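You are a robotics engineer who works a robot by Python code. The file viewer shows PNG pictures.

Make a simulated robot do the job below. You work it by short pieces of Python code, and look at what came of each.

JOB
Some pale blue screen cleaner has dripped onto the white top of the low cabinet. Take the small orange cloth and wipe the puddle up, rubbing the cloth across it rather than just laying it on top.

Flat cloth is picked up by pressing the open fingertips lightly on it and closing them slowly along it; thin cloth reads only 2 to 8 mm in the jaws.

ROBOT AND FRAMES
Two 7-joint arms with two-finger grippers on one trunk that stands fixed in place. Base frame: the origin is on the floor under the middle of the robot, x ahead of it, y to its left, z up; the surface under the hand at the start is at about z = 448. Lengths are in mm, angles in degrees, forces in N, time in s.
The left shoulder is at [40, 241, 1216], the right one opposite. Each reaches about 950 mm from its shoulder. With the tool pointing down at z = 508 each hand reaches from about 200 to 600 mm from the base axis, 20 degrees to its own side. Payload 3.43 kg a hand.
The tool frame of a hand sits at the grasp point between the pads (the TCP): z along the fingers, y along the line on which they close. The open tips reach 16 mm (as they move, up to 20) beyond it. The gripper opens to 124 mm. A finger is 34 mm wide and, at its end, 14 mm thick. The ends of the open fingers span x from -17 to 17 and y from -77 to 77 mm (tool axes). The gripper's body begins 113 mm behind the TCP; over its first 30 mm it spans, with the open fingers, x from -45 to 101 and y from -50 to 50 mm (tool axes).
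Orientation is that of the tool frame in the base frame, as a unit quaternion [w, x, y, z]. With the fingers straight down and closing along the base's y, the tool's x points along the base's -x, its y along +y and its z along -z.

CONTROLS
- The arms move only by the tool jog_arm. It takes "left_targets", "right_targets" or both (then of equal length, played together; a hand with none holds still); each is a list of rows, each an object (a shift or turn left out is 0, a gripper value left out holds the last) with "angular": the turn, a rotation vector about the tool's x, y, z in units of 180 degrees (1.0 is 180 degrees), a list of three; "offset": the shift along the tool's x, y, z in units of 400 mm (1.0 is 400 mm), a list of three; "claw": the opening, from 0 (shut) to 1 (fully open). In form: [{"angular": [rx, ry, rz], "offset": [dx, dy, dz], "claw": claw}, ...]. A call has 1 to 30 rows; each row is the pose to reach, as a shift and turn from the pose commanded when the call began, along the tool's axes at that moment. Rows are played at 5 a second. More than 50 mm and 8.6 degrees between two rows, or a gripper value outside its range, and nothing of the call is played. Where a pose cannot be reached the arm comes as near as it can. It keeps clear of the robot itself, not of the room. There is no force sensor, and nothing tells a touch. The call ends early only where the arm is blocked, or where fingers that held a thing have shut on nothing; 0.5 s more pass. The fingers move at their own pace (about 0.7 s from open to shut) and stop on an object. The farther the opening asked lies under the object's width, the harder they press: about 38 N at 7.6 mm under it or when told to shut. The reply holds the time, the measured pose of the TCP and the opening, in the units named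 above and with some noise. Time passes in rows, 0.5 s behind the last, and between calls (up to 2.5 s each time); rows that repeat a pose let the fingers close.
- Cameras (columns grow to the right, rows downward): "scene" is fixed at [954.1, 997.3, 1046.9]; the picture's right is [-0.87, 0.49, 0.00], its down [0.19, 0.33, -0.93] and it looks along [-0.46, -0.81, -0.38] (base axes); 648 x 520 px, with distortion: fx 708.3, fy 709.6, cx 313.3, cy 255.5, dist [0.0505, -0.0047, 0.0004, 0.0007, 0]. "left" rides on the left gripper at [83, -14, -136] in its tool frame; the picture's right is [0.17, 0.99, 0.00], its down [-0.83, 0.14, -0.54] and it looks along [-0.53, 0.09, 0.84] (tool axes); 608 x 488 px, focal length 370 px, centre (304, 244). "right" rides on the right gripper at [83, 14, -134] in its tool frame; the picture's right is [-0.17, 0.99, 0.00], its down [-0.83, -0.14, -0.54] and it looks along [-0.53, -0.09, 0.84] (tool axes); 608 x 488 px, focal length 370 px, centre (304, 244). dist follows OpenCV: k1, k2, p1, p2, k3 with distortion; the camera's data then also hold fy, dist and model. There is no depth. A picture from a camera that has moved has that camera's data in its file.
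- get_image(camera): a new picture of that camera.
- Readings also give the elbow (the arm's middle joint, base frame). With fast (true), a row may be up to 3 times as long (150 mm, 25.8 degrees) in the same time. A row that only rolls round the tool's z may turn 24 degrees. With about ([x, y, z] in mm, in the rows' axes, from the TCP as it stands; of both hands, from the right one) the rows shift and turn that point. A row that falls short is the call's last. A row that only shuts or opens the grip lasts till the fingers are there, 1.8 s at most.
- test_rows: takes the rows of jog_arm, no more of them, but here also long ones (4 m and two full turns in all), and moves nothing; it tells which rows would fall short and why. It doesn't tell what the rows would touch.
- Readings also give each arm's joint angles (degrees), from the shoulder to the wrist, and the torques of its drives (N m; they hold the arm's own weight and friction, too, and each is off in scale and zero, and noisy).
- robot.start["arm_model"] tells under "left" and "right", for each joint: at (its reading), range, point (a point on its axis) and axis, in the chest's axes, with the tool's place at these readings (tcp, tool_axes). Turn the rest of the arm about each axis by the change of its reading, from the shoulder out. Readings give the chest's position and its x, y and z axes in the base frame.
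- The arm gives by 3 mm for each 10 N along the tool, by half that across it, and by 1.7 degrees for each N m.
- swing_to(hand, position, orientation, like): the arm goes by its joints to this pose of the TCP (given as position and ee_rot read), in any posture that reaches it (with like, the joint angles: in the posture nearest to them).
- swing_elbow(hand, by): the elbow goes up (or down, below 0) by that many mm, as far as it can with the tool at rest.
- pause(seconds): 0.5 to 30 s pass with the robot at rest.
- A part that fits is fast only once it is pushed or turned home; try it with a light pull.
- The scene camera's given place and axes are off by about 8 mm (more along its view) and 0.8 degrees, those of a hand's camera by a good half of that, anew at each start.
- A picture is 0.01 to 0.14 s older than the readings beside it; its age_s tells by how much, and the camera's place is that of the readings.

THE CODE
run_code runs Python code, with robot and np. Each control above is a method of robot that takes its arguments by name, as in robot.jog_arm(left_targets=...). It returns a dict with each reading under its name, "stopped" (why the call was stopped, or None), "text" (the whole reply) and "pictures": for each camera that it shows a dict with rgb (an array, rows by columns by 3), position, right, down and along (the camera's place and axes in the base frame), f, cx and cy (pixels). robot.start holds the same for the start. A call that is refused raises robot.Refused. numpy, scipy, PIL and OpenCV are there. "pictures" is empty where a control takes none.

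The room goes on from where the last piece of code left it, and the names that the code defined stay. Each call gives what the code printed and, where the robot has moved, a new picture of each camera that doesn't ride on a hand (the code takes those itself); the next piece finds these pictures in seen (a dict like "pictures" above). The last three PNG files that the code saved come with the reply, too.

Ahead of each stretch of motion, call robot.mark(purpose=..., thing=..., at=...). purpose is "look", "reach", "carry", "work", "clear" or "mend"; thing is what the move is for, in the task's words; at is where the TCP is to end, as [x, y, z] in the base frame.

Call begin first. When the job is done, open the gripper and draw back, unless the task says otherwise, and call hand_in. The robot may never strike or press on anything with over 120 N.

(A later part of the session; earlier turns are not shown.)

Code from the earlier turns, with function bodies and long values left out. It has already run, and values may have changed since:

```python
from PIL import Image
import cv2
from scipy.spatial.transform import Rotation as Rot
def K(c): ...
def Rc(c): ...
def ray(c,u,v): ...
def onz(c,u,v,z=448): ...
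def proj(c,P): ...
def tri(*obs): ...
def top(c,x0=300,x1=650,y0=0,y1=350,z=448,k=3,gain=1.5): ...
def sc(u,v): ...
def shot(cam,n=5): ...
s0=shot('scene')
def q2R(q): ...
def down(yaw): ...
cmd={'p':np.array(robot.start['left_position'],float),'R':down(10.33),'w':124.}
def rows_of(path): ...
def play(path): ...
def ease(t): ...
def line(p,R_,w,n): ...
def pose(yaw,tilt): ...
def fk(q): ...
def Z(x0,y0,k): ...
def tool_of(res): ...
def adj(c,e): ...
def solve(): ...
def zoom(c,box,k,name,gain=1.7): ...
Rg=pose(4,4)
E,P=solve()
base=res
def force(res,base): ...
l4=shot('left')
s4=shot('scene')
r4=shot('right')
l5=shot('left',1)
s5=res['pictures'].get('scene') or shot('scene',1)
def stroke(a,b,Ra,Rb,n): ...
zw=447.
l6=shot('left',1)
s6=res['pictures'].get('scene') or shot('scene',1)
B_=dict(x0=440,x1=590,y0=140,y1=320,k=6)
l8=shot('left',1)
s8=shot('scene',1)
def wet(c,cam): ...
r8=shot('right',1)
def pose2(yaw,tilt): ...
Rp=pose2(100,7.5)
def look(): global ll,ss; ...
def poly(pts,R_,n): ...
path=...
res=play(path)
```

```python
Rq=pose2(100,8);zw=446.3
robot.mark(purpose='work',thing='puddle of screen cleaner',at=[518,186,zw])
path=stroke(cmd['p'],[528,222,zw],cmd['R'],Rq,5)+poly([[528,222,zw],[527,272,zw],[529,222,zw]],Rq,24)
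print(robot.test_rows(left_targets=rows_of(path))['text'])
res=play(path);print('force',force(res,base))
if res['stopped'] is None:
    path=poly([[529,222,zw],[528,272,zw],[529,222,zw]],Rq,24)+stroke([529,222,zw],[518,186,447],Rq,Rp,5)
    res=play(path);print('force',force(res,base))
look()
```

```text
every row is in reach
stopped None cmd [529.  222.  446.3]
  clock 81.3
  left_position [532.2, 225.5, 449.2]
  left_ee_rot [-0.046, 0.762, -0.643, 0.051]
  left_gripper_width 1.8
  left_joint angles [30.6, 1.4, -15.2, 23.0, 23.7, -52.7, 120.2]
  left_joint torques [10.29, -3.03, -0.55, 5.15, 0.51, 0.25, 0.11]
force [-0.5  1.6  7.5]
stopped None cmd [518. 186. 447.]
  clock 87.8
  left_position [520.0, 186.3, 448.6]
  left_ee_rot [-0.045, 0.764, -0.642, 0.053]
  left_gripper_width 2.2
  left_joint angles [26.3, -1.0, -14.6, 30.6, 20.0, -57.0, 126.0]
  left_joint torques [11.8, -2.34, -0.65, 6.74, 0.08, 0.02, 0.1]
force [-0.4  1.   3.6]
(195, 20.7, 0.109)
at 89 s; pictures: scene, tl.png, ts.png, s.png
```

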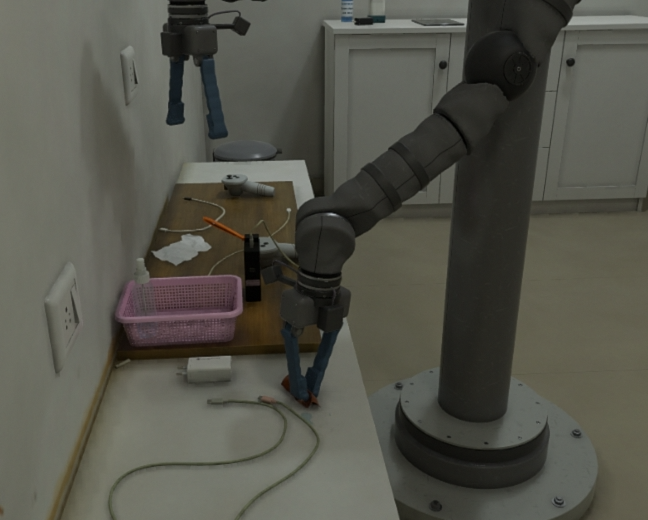

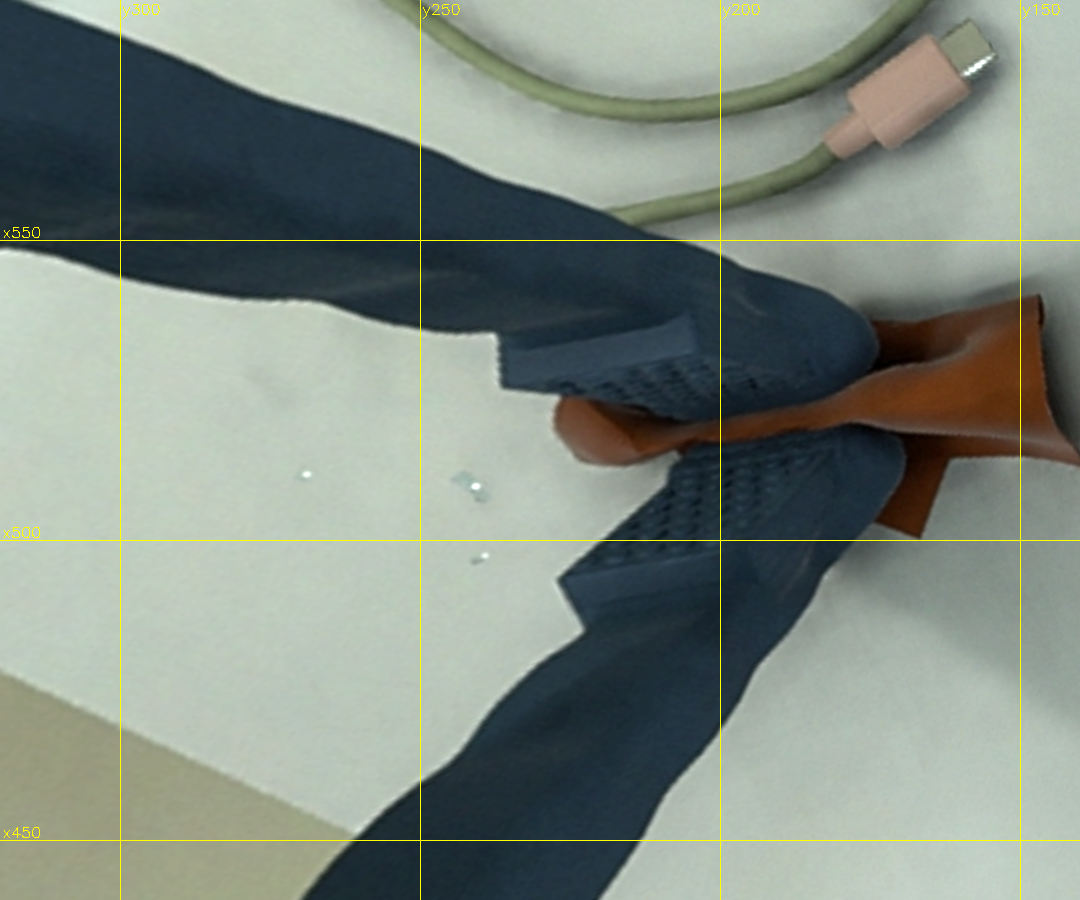

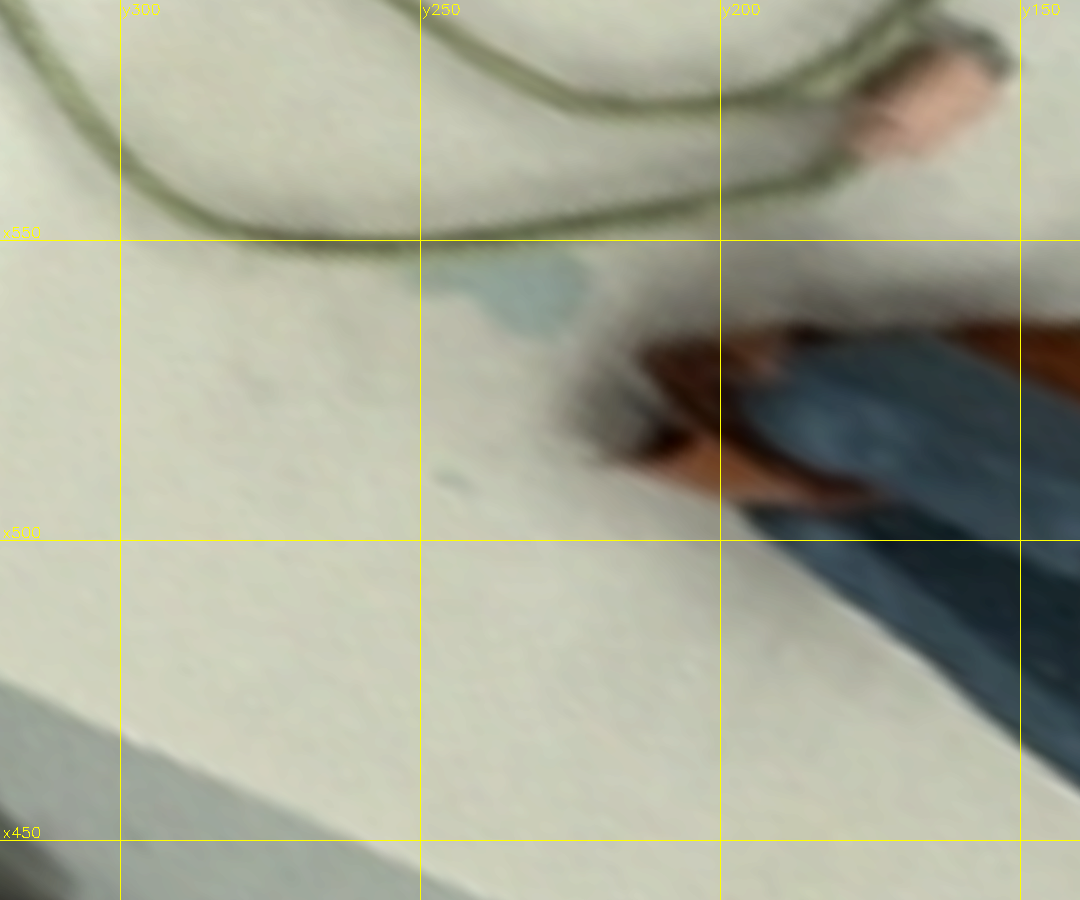

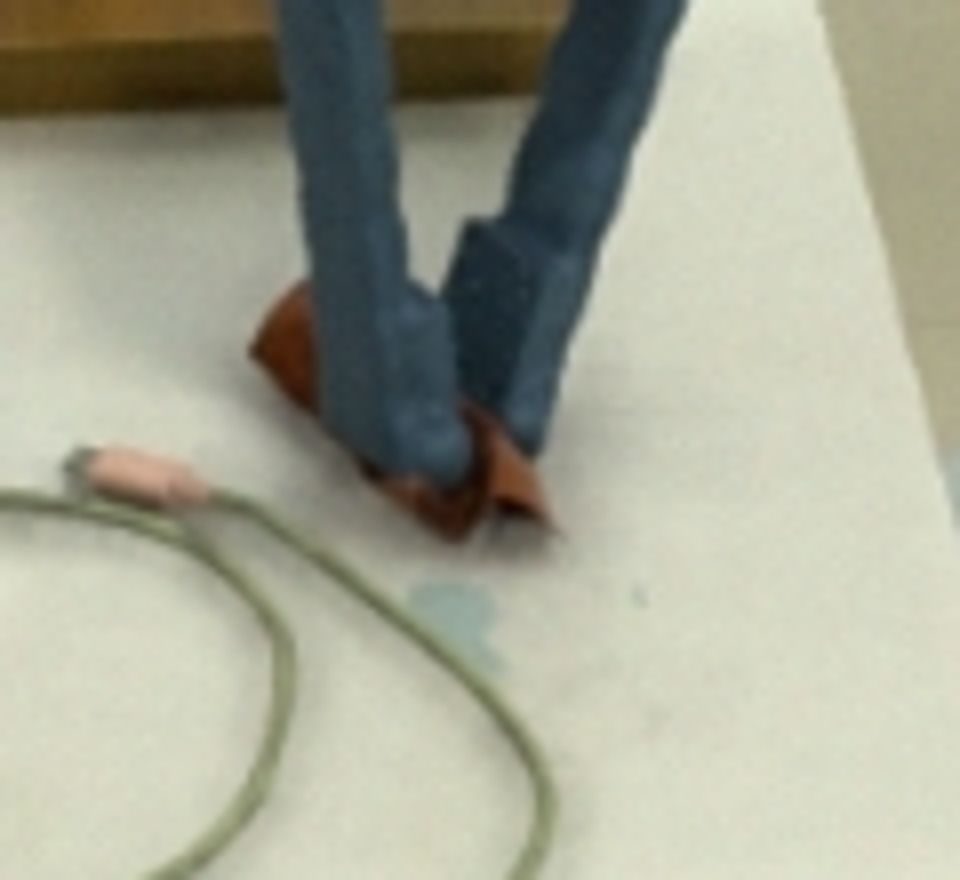

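```python
Rr=pose2(100,11);zw=447.
path=stroke(cmd['p'],[534,224,zw],cmd['R'],Rr,6)+poly([[534,224,zw],[538,238,zw],[538,254,zw],[540,220,zw],[540,254,zw]],Rr,24)
path2=poly([[540,254,zw],[541,222,zw],[540,244,zw]],Rr,14)+stroke([540,244,zw],[514,270,zw],Rr,Rp,8)
print(robot.test_rows(left_targets=rows_of(path))['text'])
robot.mark(purpose='work',thing='puddle of screen cleaner',at=[514,270,zw])
res=play(path);print('force',force(res,base))
if res['stopped'] is None:
    res=play(path2);print('force',force(res,base))
look()
```

```text
every row is in reach
stopped None cmd [540. 254. 447.]
  clock 96.2
  left_position [543.5, 250.7, 449.0]
  left_ee_rot [-0.06, 0.762, -0.64, 0.074]
  left_gripper_width 2.2
  left_joint angles [30.0, 3.2, -12.1, 23.5, 23.5, -49.1, 115.2]
  left_joint torques [11.27, 4.77, -0.1, 3.97, -0.75, -0.14, -0.03]
force [-1.8 -7.1  8. ]
stopped None cmd [514. 270. 447.]
  clock 101.4
  left_position [518.5, 270.7, 449.0]
  left_ee_rot [-0.044, 0.764, -0.642, 0.053]
  left_gripper_width 2.2
  left_joint angles [25.2, 6.4, -14.4, 32.7, 29.1, -57.3, 118.0]
  left_joint torques [10.2, 4.27, -0.56, 4.3, -0.77, -0.37, 0.08]
force [-2.3 -6.7 10.5]
(3096, 1357.9, 0.469)
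at 101 s; pictures: scene, tl.png, ts.png, s.png
```

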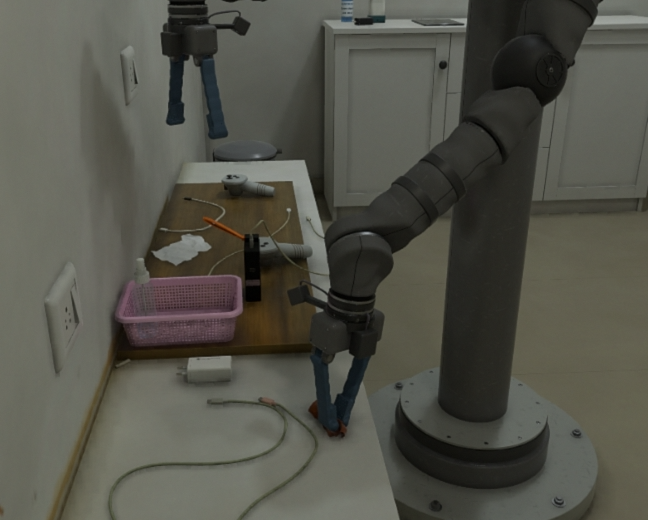

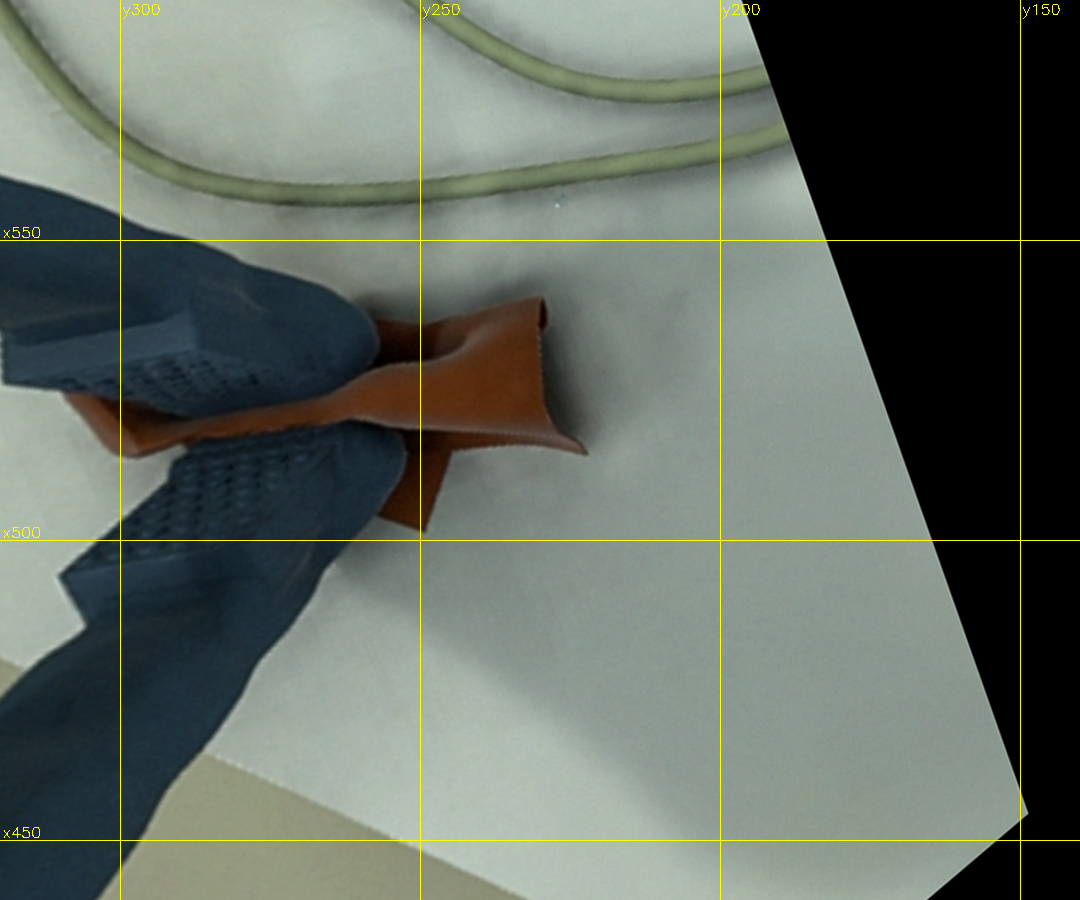

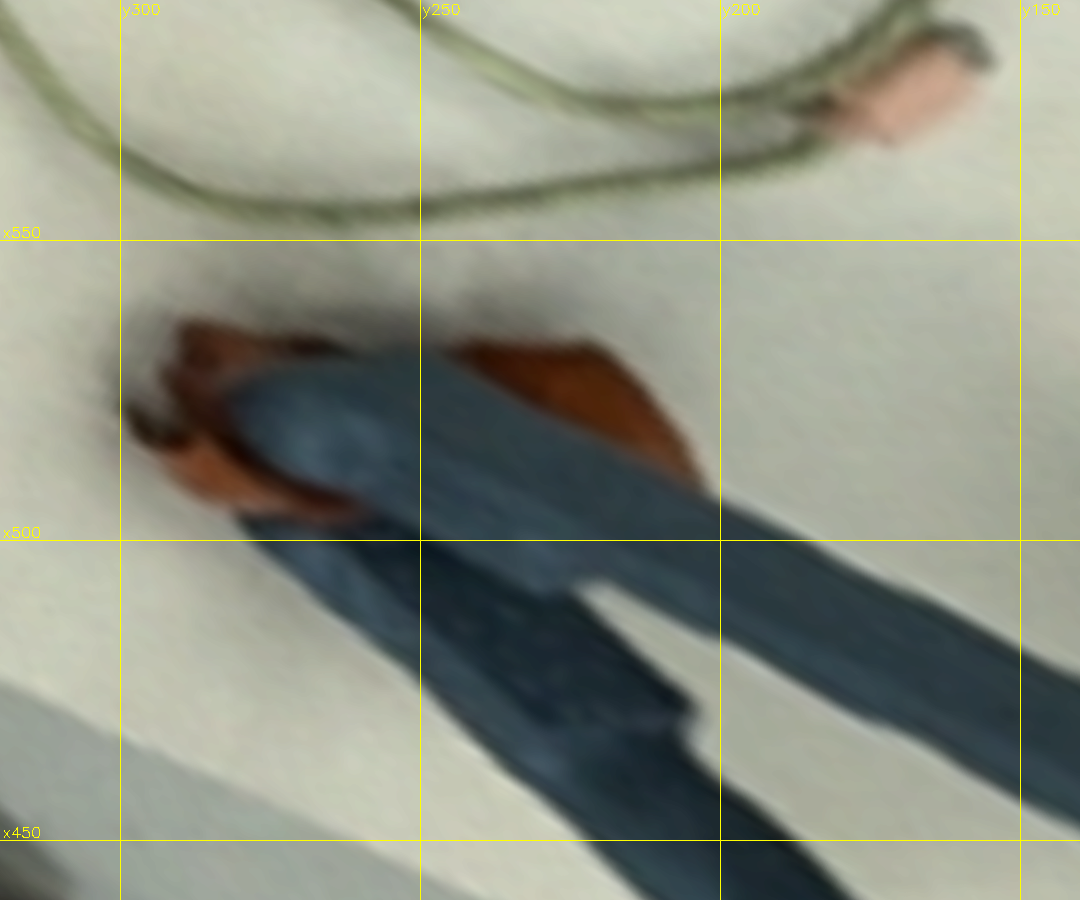

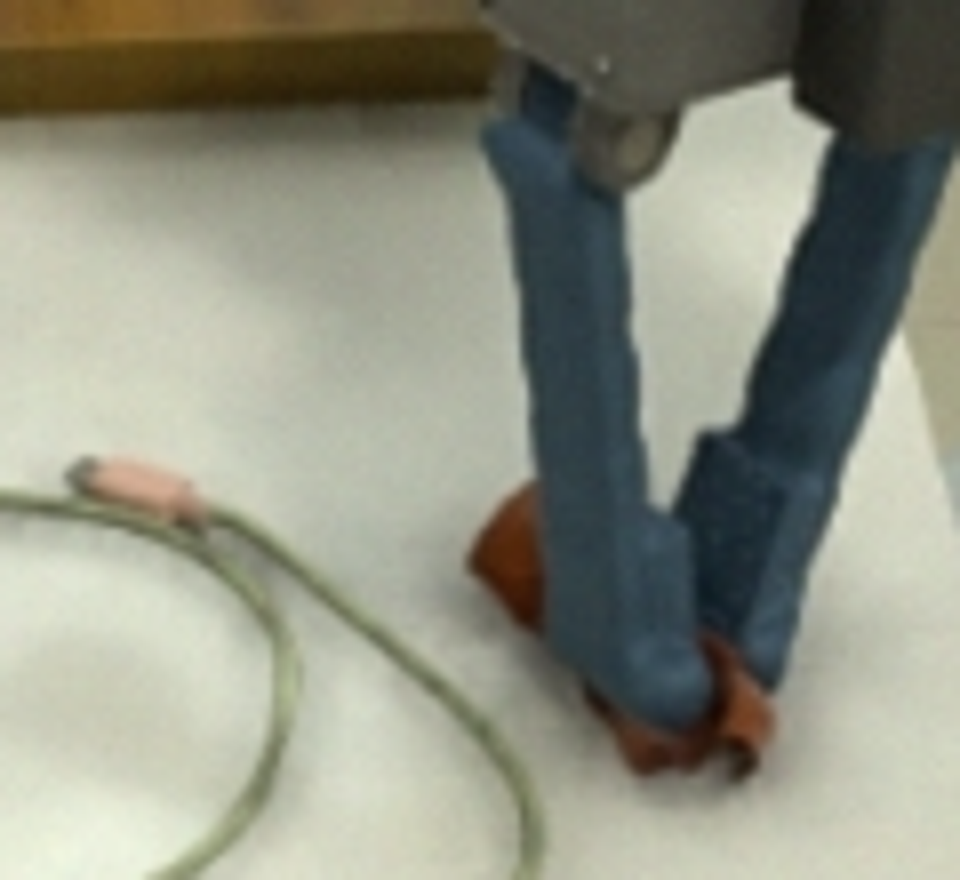

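```python
Rs=pose2(100,12);Rn=pose2(100,5.5)
path=stroke(cmd['p'],[501,246,zw],cmd['R'],Rn,6)+stroke([501,246,zw],[516,234,zw],Rn,Rp,6)+stroke([516,234,zw],[547,238,zw+.3],Rp,Rs,6)+stroke([547,238,zw+.3],[548,216,zw+.3],Rs,Rs,6)+stroke([548,216,zw+.3],[508,184,zw+1],Rs,Rn,6)
print(robot.test_rows(left_targets=rows_of(path))['text'])
robot.mark(purpose='work',thing='puddle of screen cleaner',at=[508,184,448])
res=play(path);print('force',force(res,base))
look()
```

```text
every row is in reach
stopped None cmd [508. 184. 448.]
  clock 107.8
  left_position [509.5, 183.3, 448.3]
  left_ee_rot [-0.032, 0.764, -0.644, 0.036]
  left_gripper_width 2.2
  left_joint angles [26.1, -0.8, -15.7, 31.3, 22.2, -60.2, 127.2]
  left_joint torques [12.79, -2.23, -0.07, 5.9, 0.14, -0.07, -0.02]
force [-0.2  0.6  2.5]
(2, 0.2, 0.075)
at 108 s; pictures: scene, tl.png, ts.png, s.png
```

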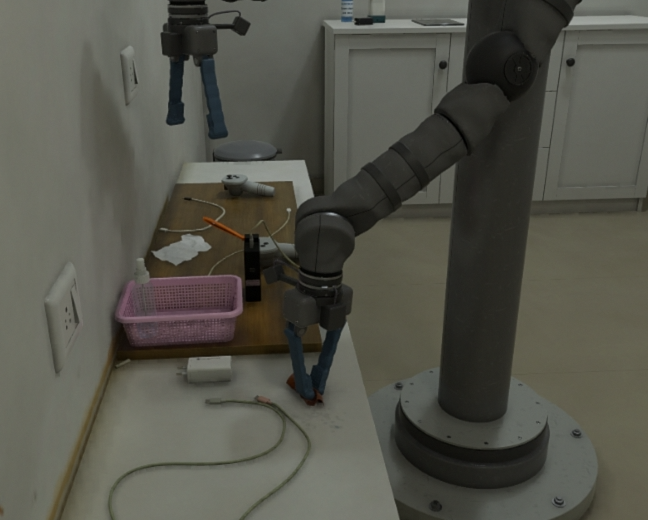

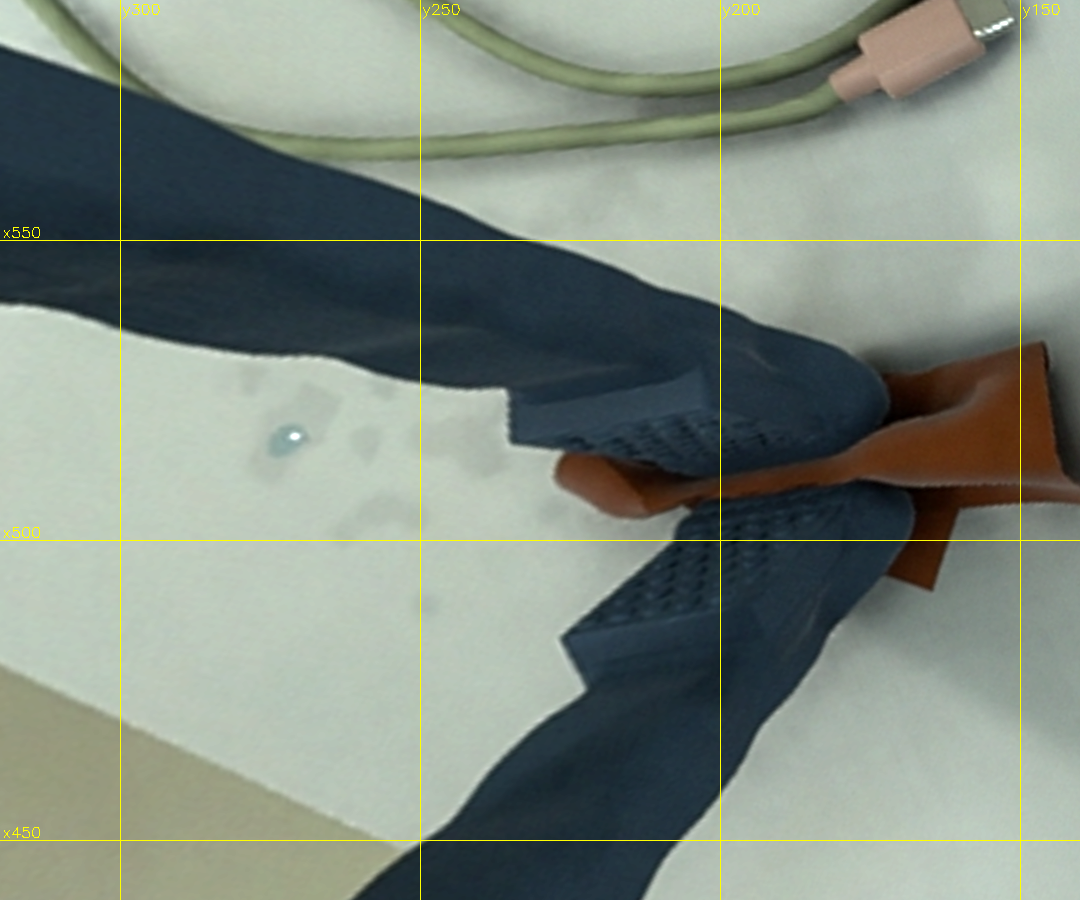

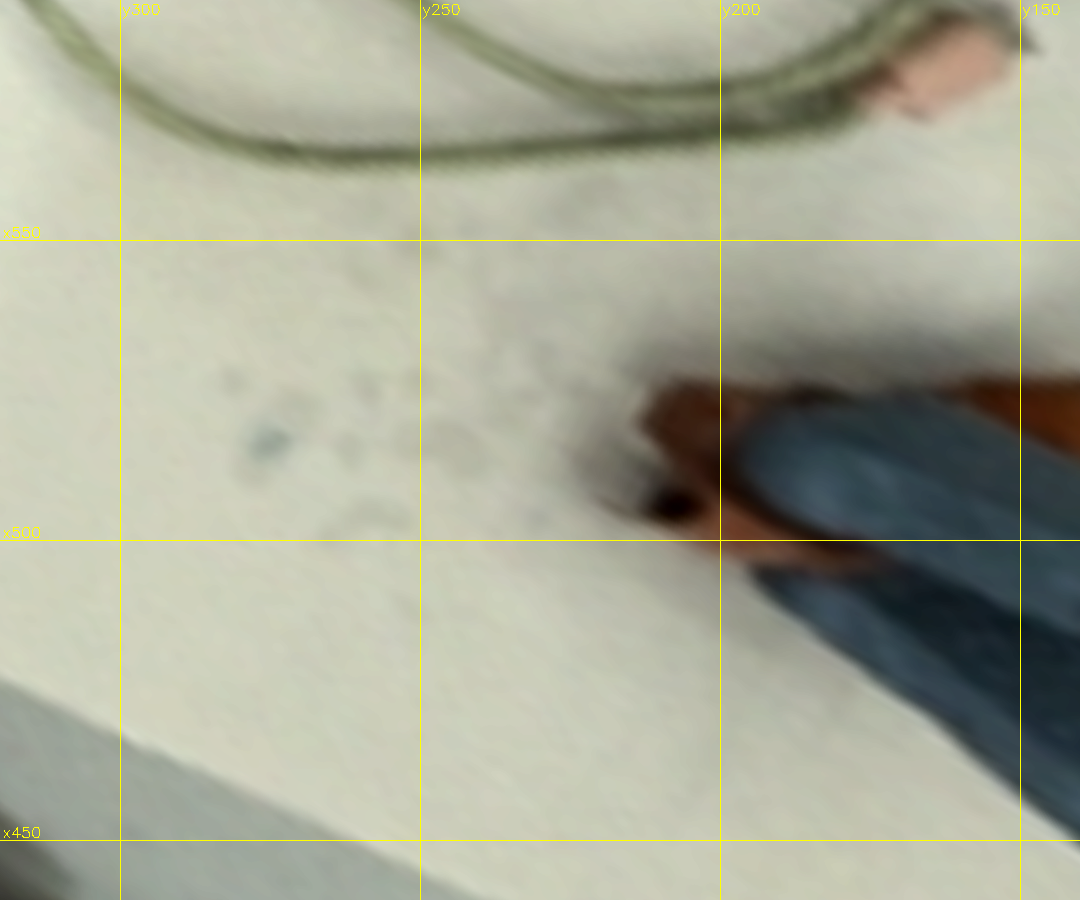

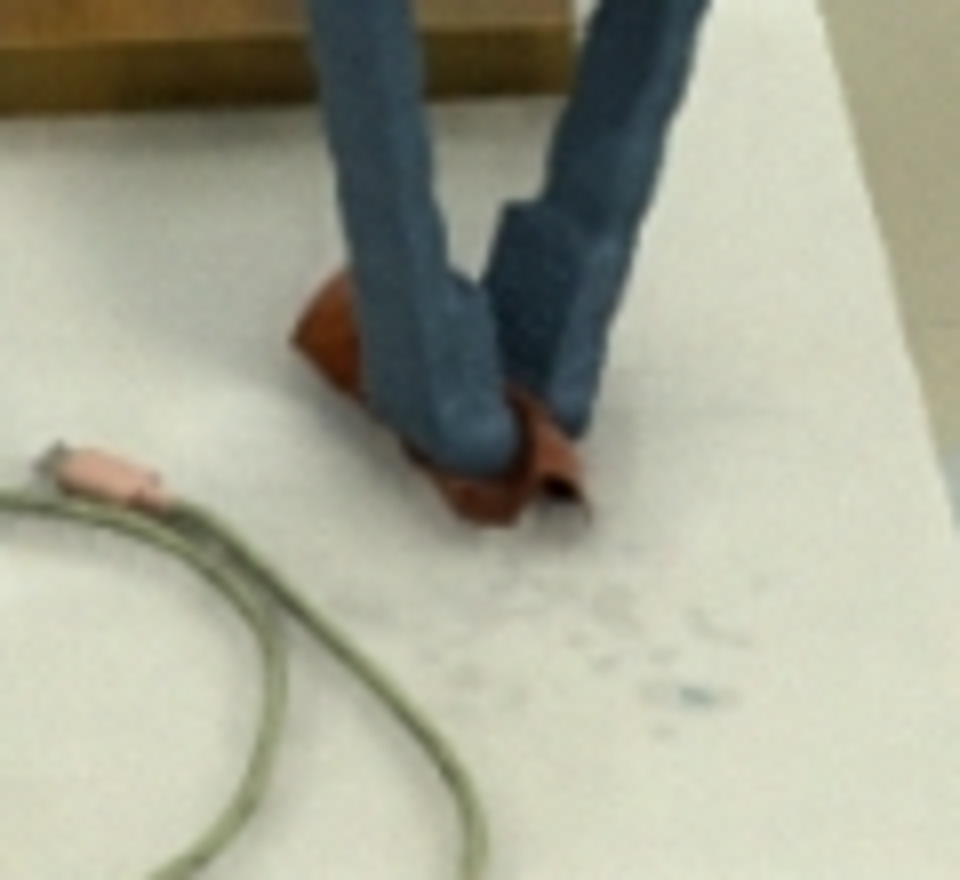

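```python
Rm_=pose2(100,6.5);zl_=448.
path=stroke(cmd['p'],[517,250,zl_],cmd['R'],Rm_,6)+poly([[517,250,zl_],[520,282,zl_],[514,280,zl_],[515,246,zl_+.5]],Rm_,18)
robot.mark(purpose='work',thing='puddle of screen cleaner',at=[515,246,448.5])
res=play(path);print('force',force(res,base))
if res['stopped'] is None:
    a=cmd['p'].copy();b=np.array([489,134,450.]);n=16;Ra=cmd['R'];dr=(Rg*Ra.inv()).as_rotvec()
    path=[]
    for t in np.arange(1,n+1)/n:
        u=np.clip((t-.04)/.9,0,1);e=.6*u+.4*ease(u)
        path.append((a+(b-a)*ease(u)+[0,0,32*np.sin(np.pi*t)],Rot.from_rotvec(dr*e)*Ra,None))
    robot.mark(purpose='carry',thing='small orange cloth',at=b.tolist())
    res=play(path);print('force',force(res,base))
look()
```

```text
stopped None cmd [515.  246.  448.5]
  clock 113.1
  left_position [516.2, 246.8, 448.8]
  left_ee_rot [-0.037, 0.763, -0.643, 0.044]
  left_gripper_width 2.2
  left_joint angles [25.5, 3.8, -12.1, 32.3, 25.6, -59.1, 119.6]
  left_joint torques [13.05, 0.27, -0.1, 7.49, -0.01, 0.05, 0.06]
force [-1.2 -2.   2. ]
stopped None cmd [489. 134. 450.]
  clock 117.0
  left_position [489.8, 134.6, 448.5]
  left_ee_rot [0.037, -0.035, 0.999, -0.001]
  left_gripper_width 2.1
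  left_joint angles [27.0, 1.6, -40.2, 34.5, 36.3, -62.2, 46.3]
  left_joint torques [13.24, -2.52, 0.72, 6.48, -0.31, 0.19, -0.05]
force [-2.9  1.   5.5]
(0, 0.0, 0)
at 117 s; pictures: scene, tl.png, ts.png, s.png
```

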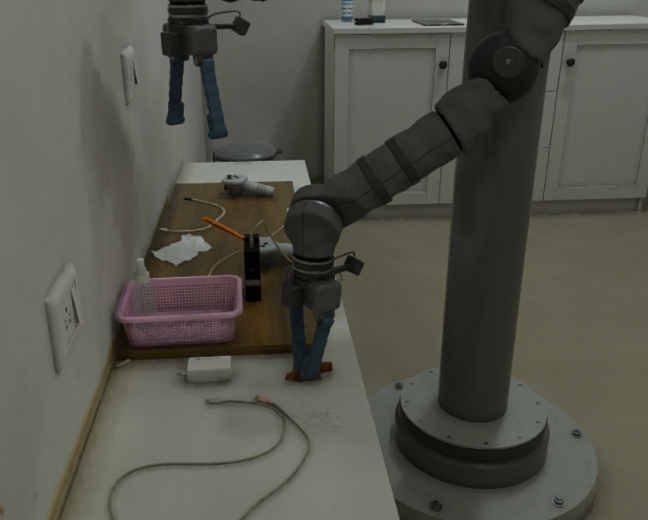

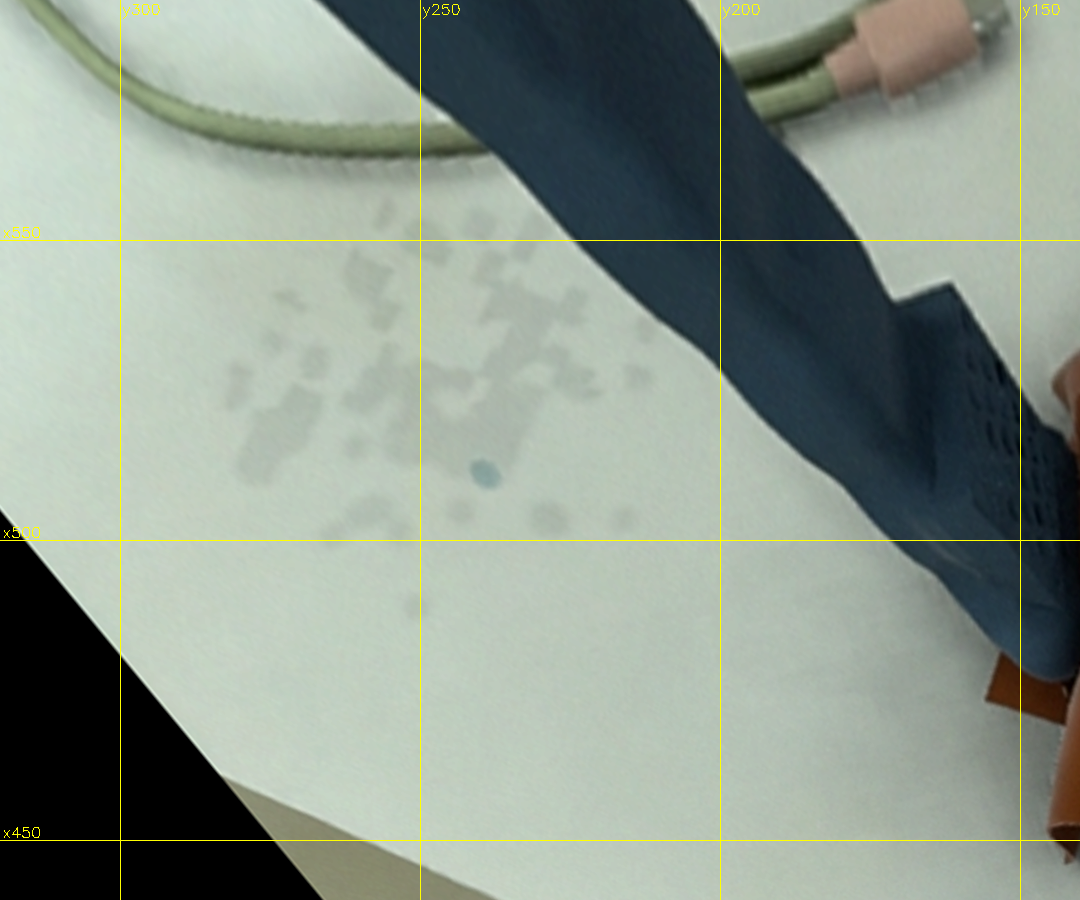

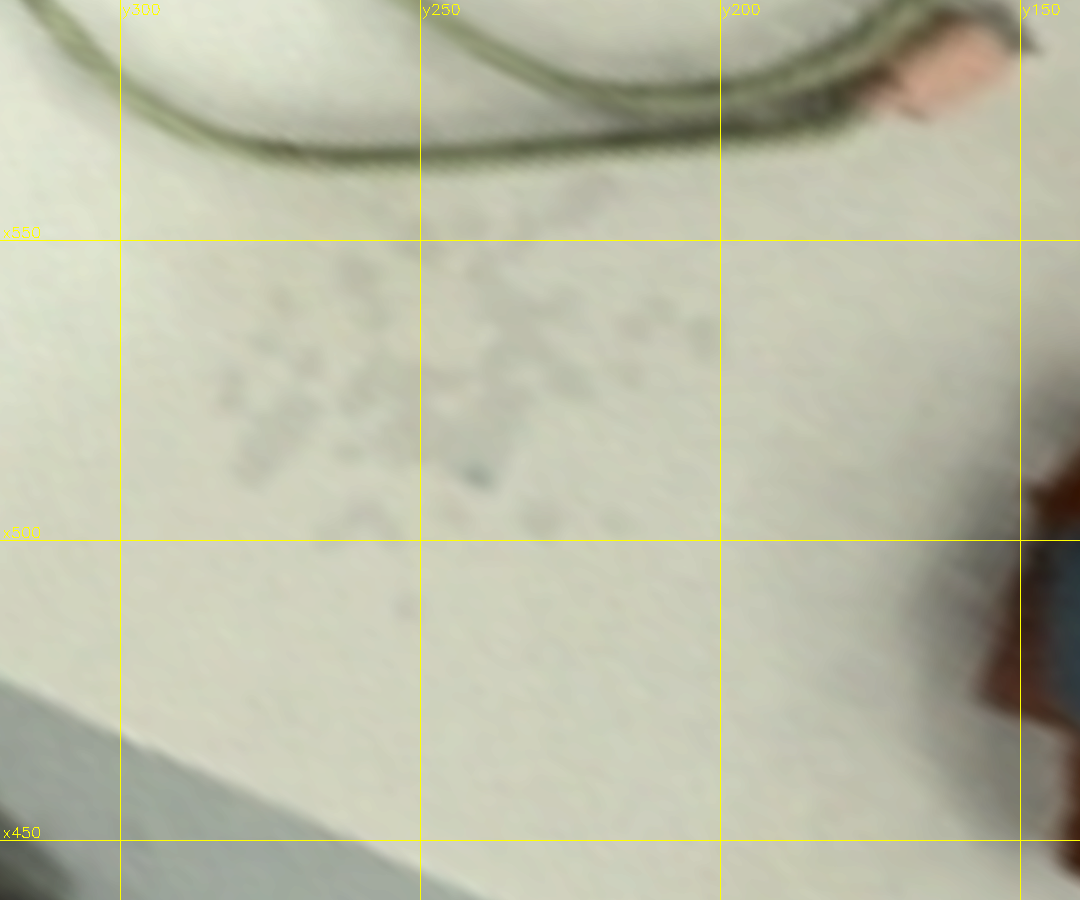

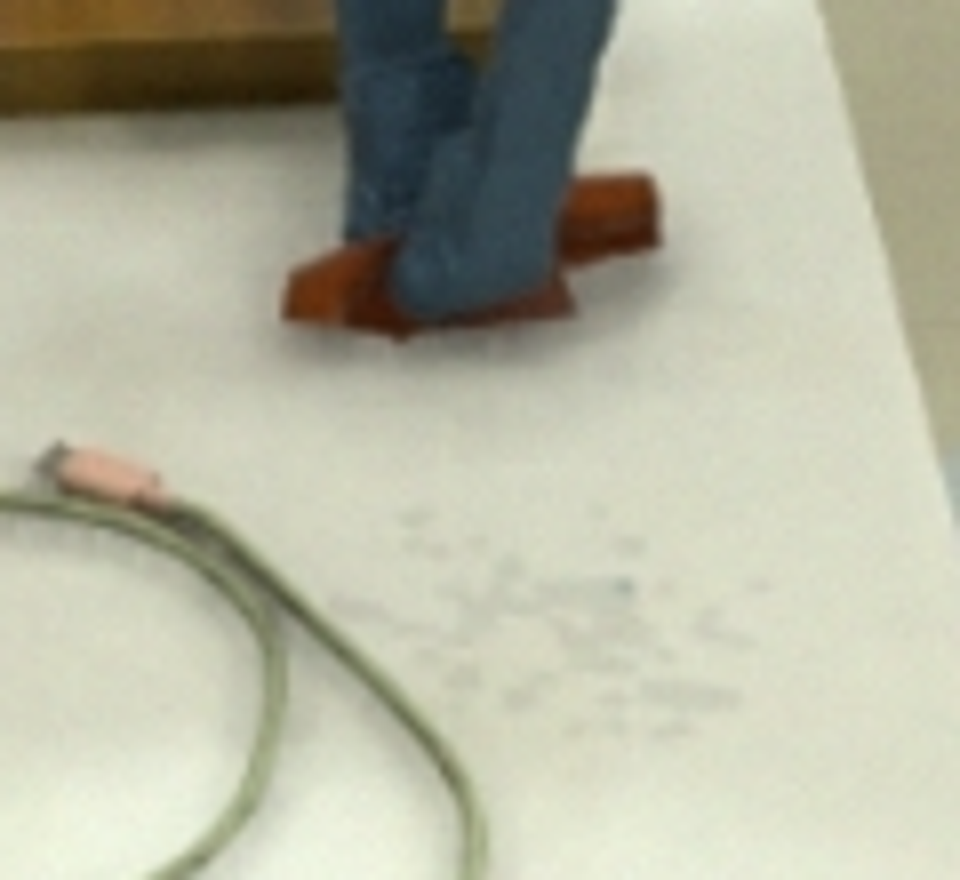

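```python
Rd=pose(4,9)
path=[([490,137,458],Rg,None),([497,158,468],pose(4,5),None),([511,198,471],pose(4,7),None),([523,237,467],pose(4,8.5),None),([528,255,457],Rd,None),([528,257,449],Rd,None)]+poly([[528,257,448.5],[528,208,448.5]],Rd,16)
back=[([527,203,455],Rd,None),([520,190,465],pose(4,8),None),([507,166,470],pose(4,6),None),([495,144,467],pose(4,4.5),None),([490,135,458],Rg,None),([489,134,453],Rg,None),([489,134,451],Rg,None)]
print(robot.test_rows(left_targets=rows_of(path+back))['text'])
robot.mark(purpose='work',thing='puddle of screen cleaner',at=[528,208,448.5])
res=play(path);print('force',force(res,base))
if res['stopped'] is None:
    robot.mark(purpose='carry',thing='small orange cloth',at=[489,134,451])
    res=play(back)
look()
```

```text
every row is in reach
stopped None cmd [528.  208.  448.5]
  clock 121.8
  left_position [529.4, 210.2, 448.8]
  left_ee_rot [0.08, -0.036, 0.996, 0.003]
  left_gripper_width 2.1
  left_joint angles [29.8, 5.6, -37.6, 28.8, 37.0, -52.5, 35.6]
  left_joint torques [12.44, -1.86, -0.02, 5.54, 0.12, 0.26, 0.06]
force [-3.9 -0.   8.8]
stopped None cmd [489. 134. 451.]
  clock 123.6
  left_position [490.5, 133.5, 451.9]
  left_ee_rot [0.033, -0.035, 0.999, 0.001]
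  left_gripper_width 2.4
  left_joint angles [27.2, 1.6, -40.4, 34.7, 36.8, -63.1, 46.7]
  left_joint torques [13.8, -2.47, 0.28, 6.83, -0.31, 0.14, -0.07]
(23, 1.7, 0.073)
at 124 s; pictures: scene, tl.png, ts.png, s.png
```

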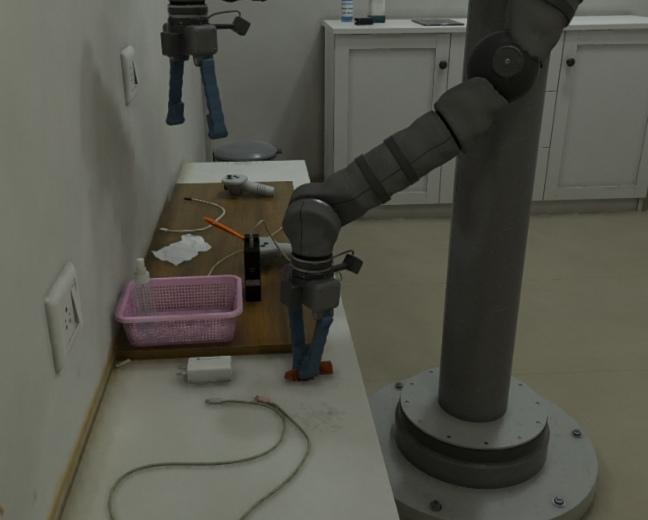

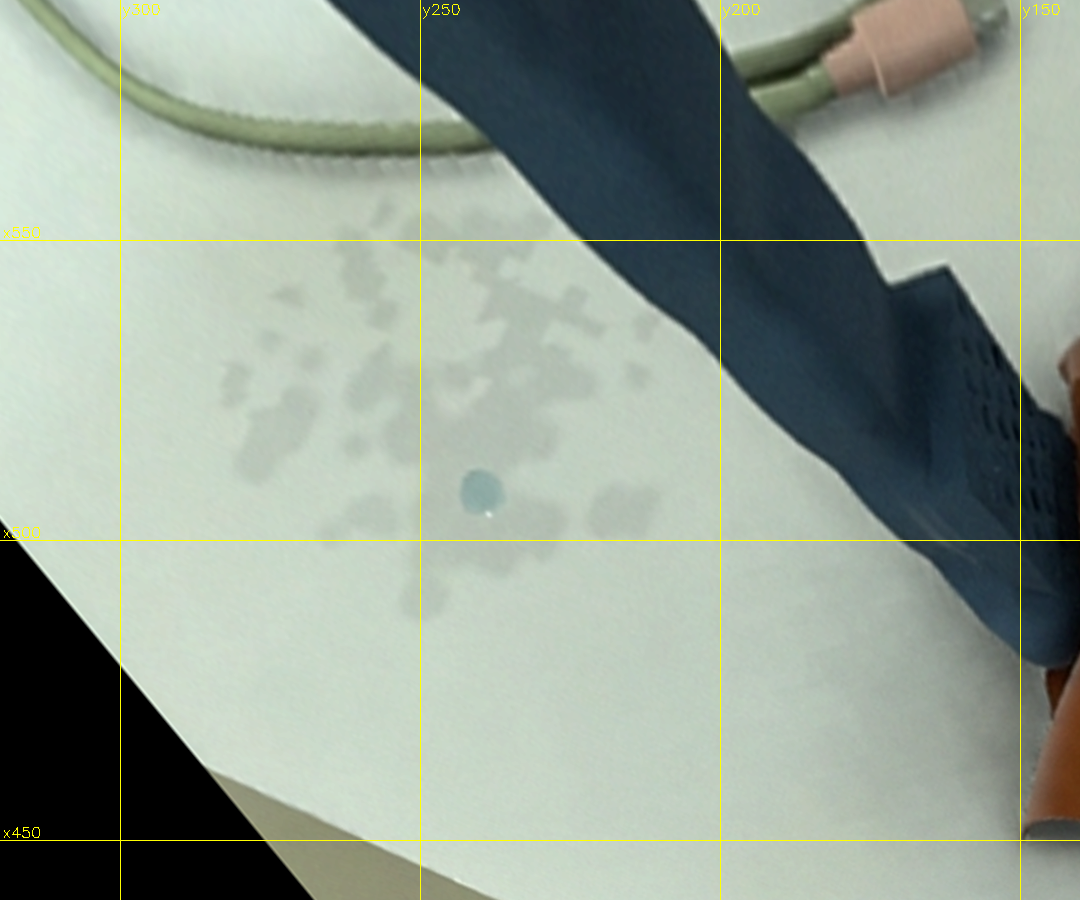

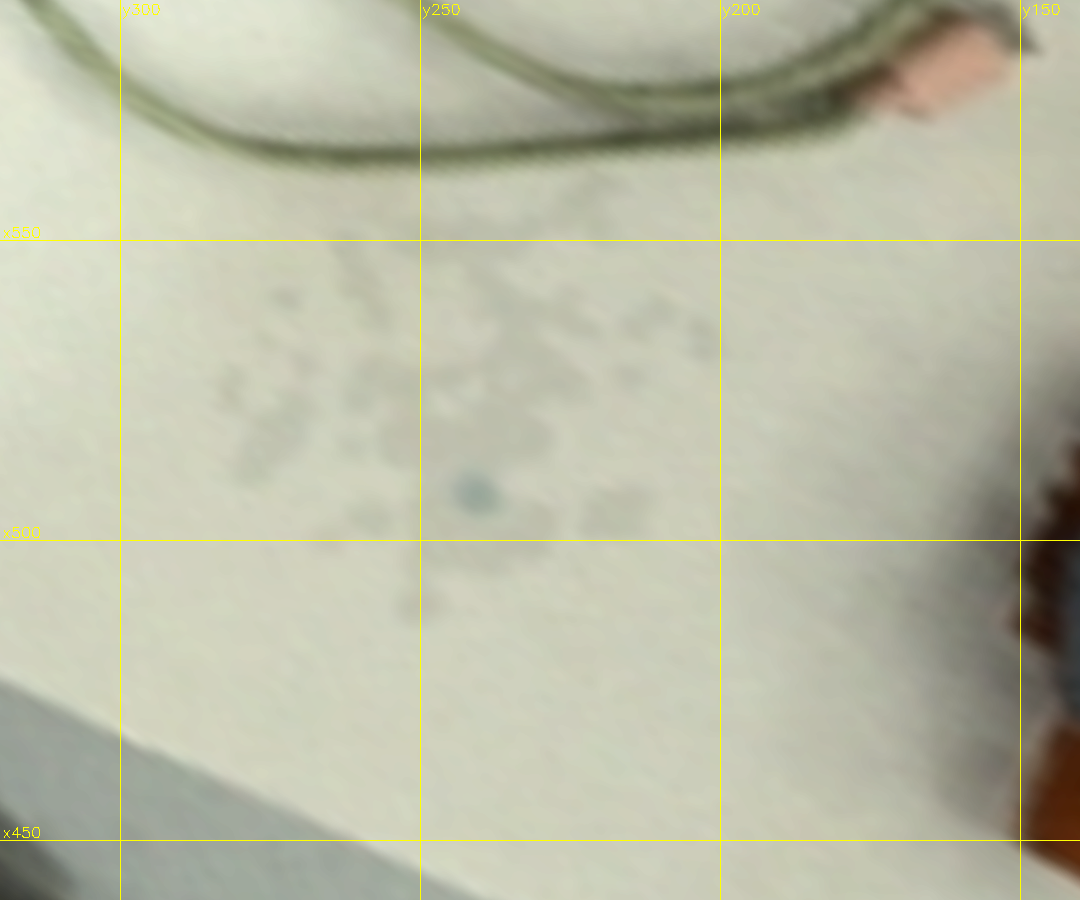

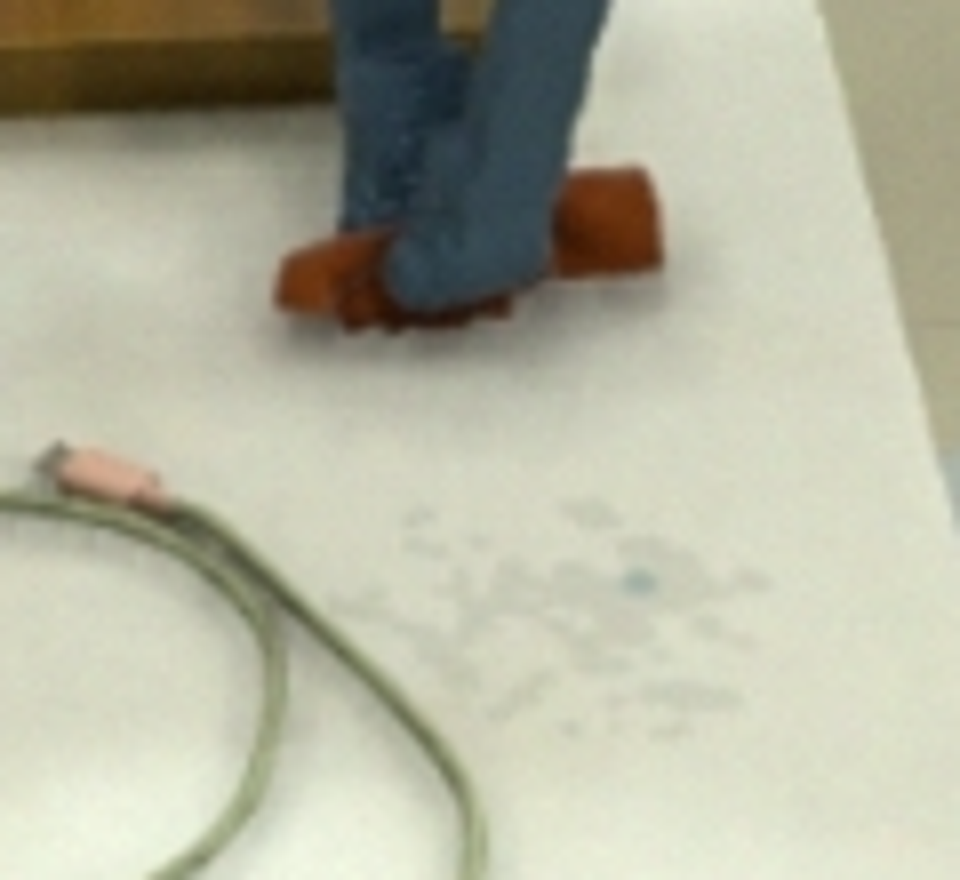

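```python
def crop(c,box,k,g=1.9):
    im=Image.fromarray(np.clip(c['rgb']*float(g),0,255).astype(np.uint8)).crop(box);return np.array(im.resize((im.width*k,im.height*k),Image.BICUBIC))
Image.fromarray(np.hstack([crop(c,(260,120,380,310),4) for c in (l4,l8,ll)])).save('l.png')
rr=shot('right',1)
Image.fromarray(np.hstack([crop(c,(500,0,600,100),7,2.2) for c in (r4,rr)])).save('r.png')
for c in (l4,l5,l6,l8,ll):
    a=c['rgb'].astype(float);print(a[158:175,312:326].mean((0,1)).round(),a[150:165,291:298].mean((0,1)).round(),a[60:80,320:360].mean((0,1)).round())
zoom(ll,(330,160,520,330),6,'s.png')
```

```text
[62. 33. 12.] [51. 30. 16.] [ 93. 100.  94.]
[64. 34. 12.] [51. 31. 18.] [ 94. 100.  93.]
[64. 34. 12.] [51. 30. 17.] [ 95. 101.  93.]
[57. 30. 10.] [44. 26. 14.] [90. 96. 88.]
[48. 24.  8.] [39. 40. 38.] [101. 108. 101.]
at 124 s; pictures: l.png, r.png, s.png
```

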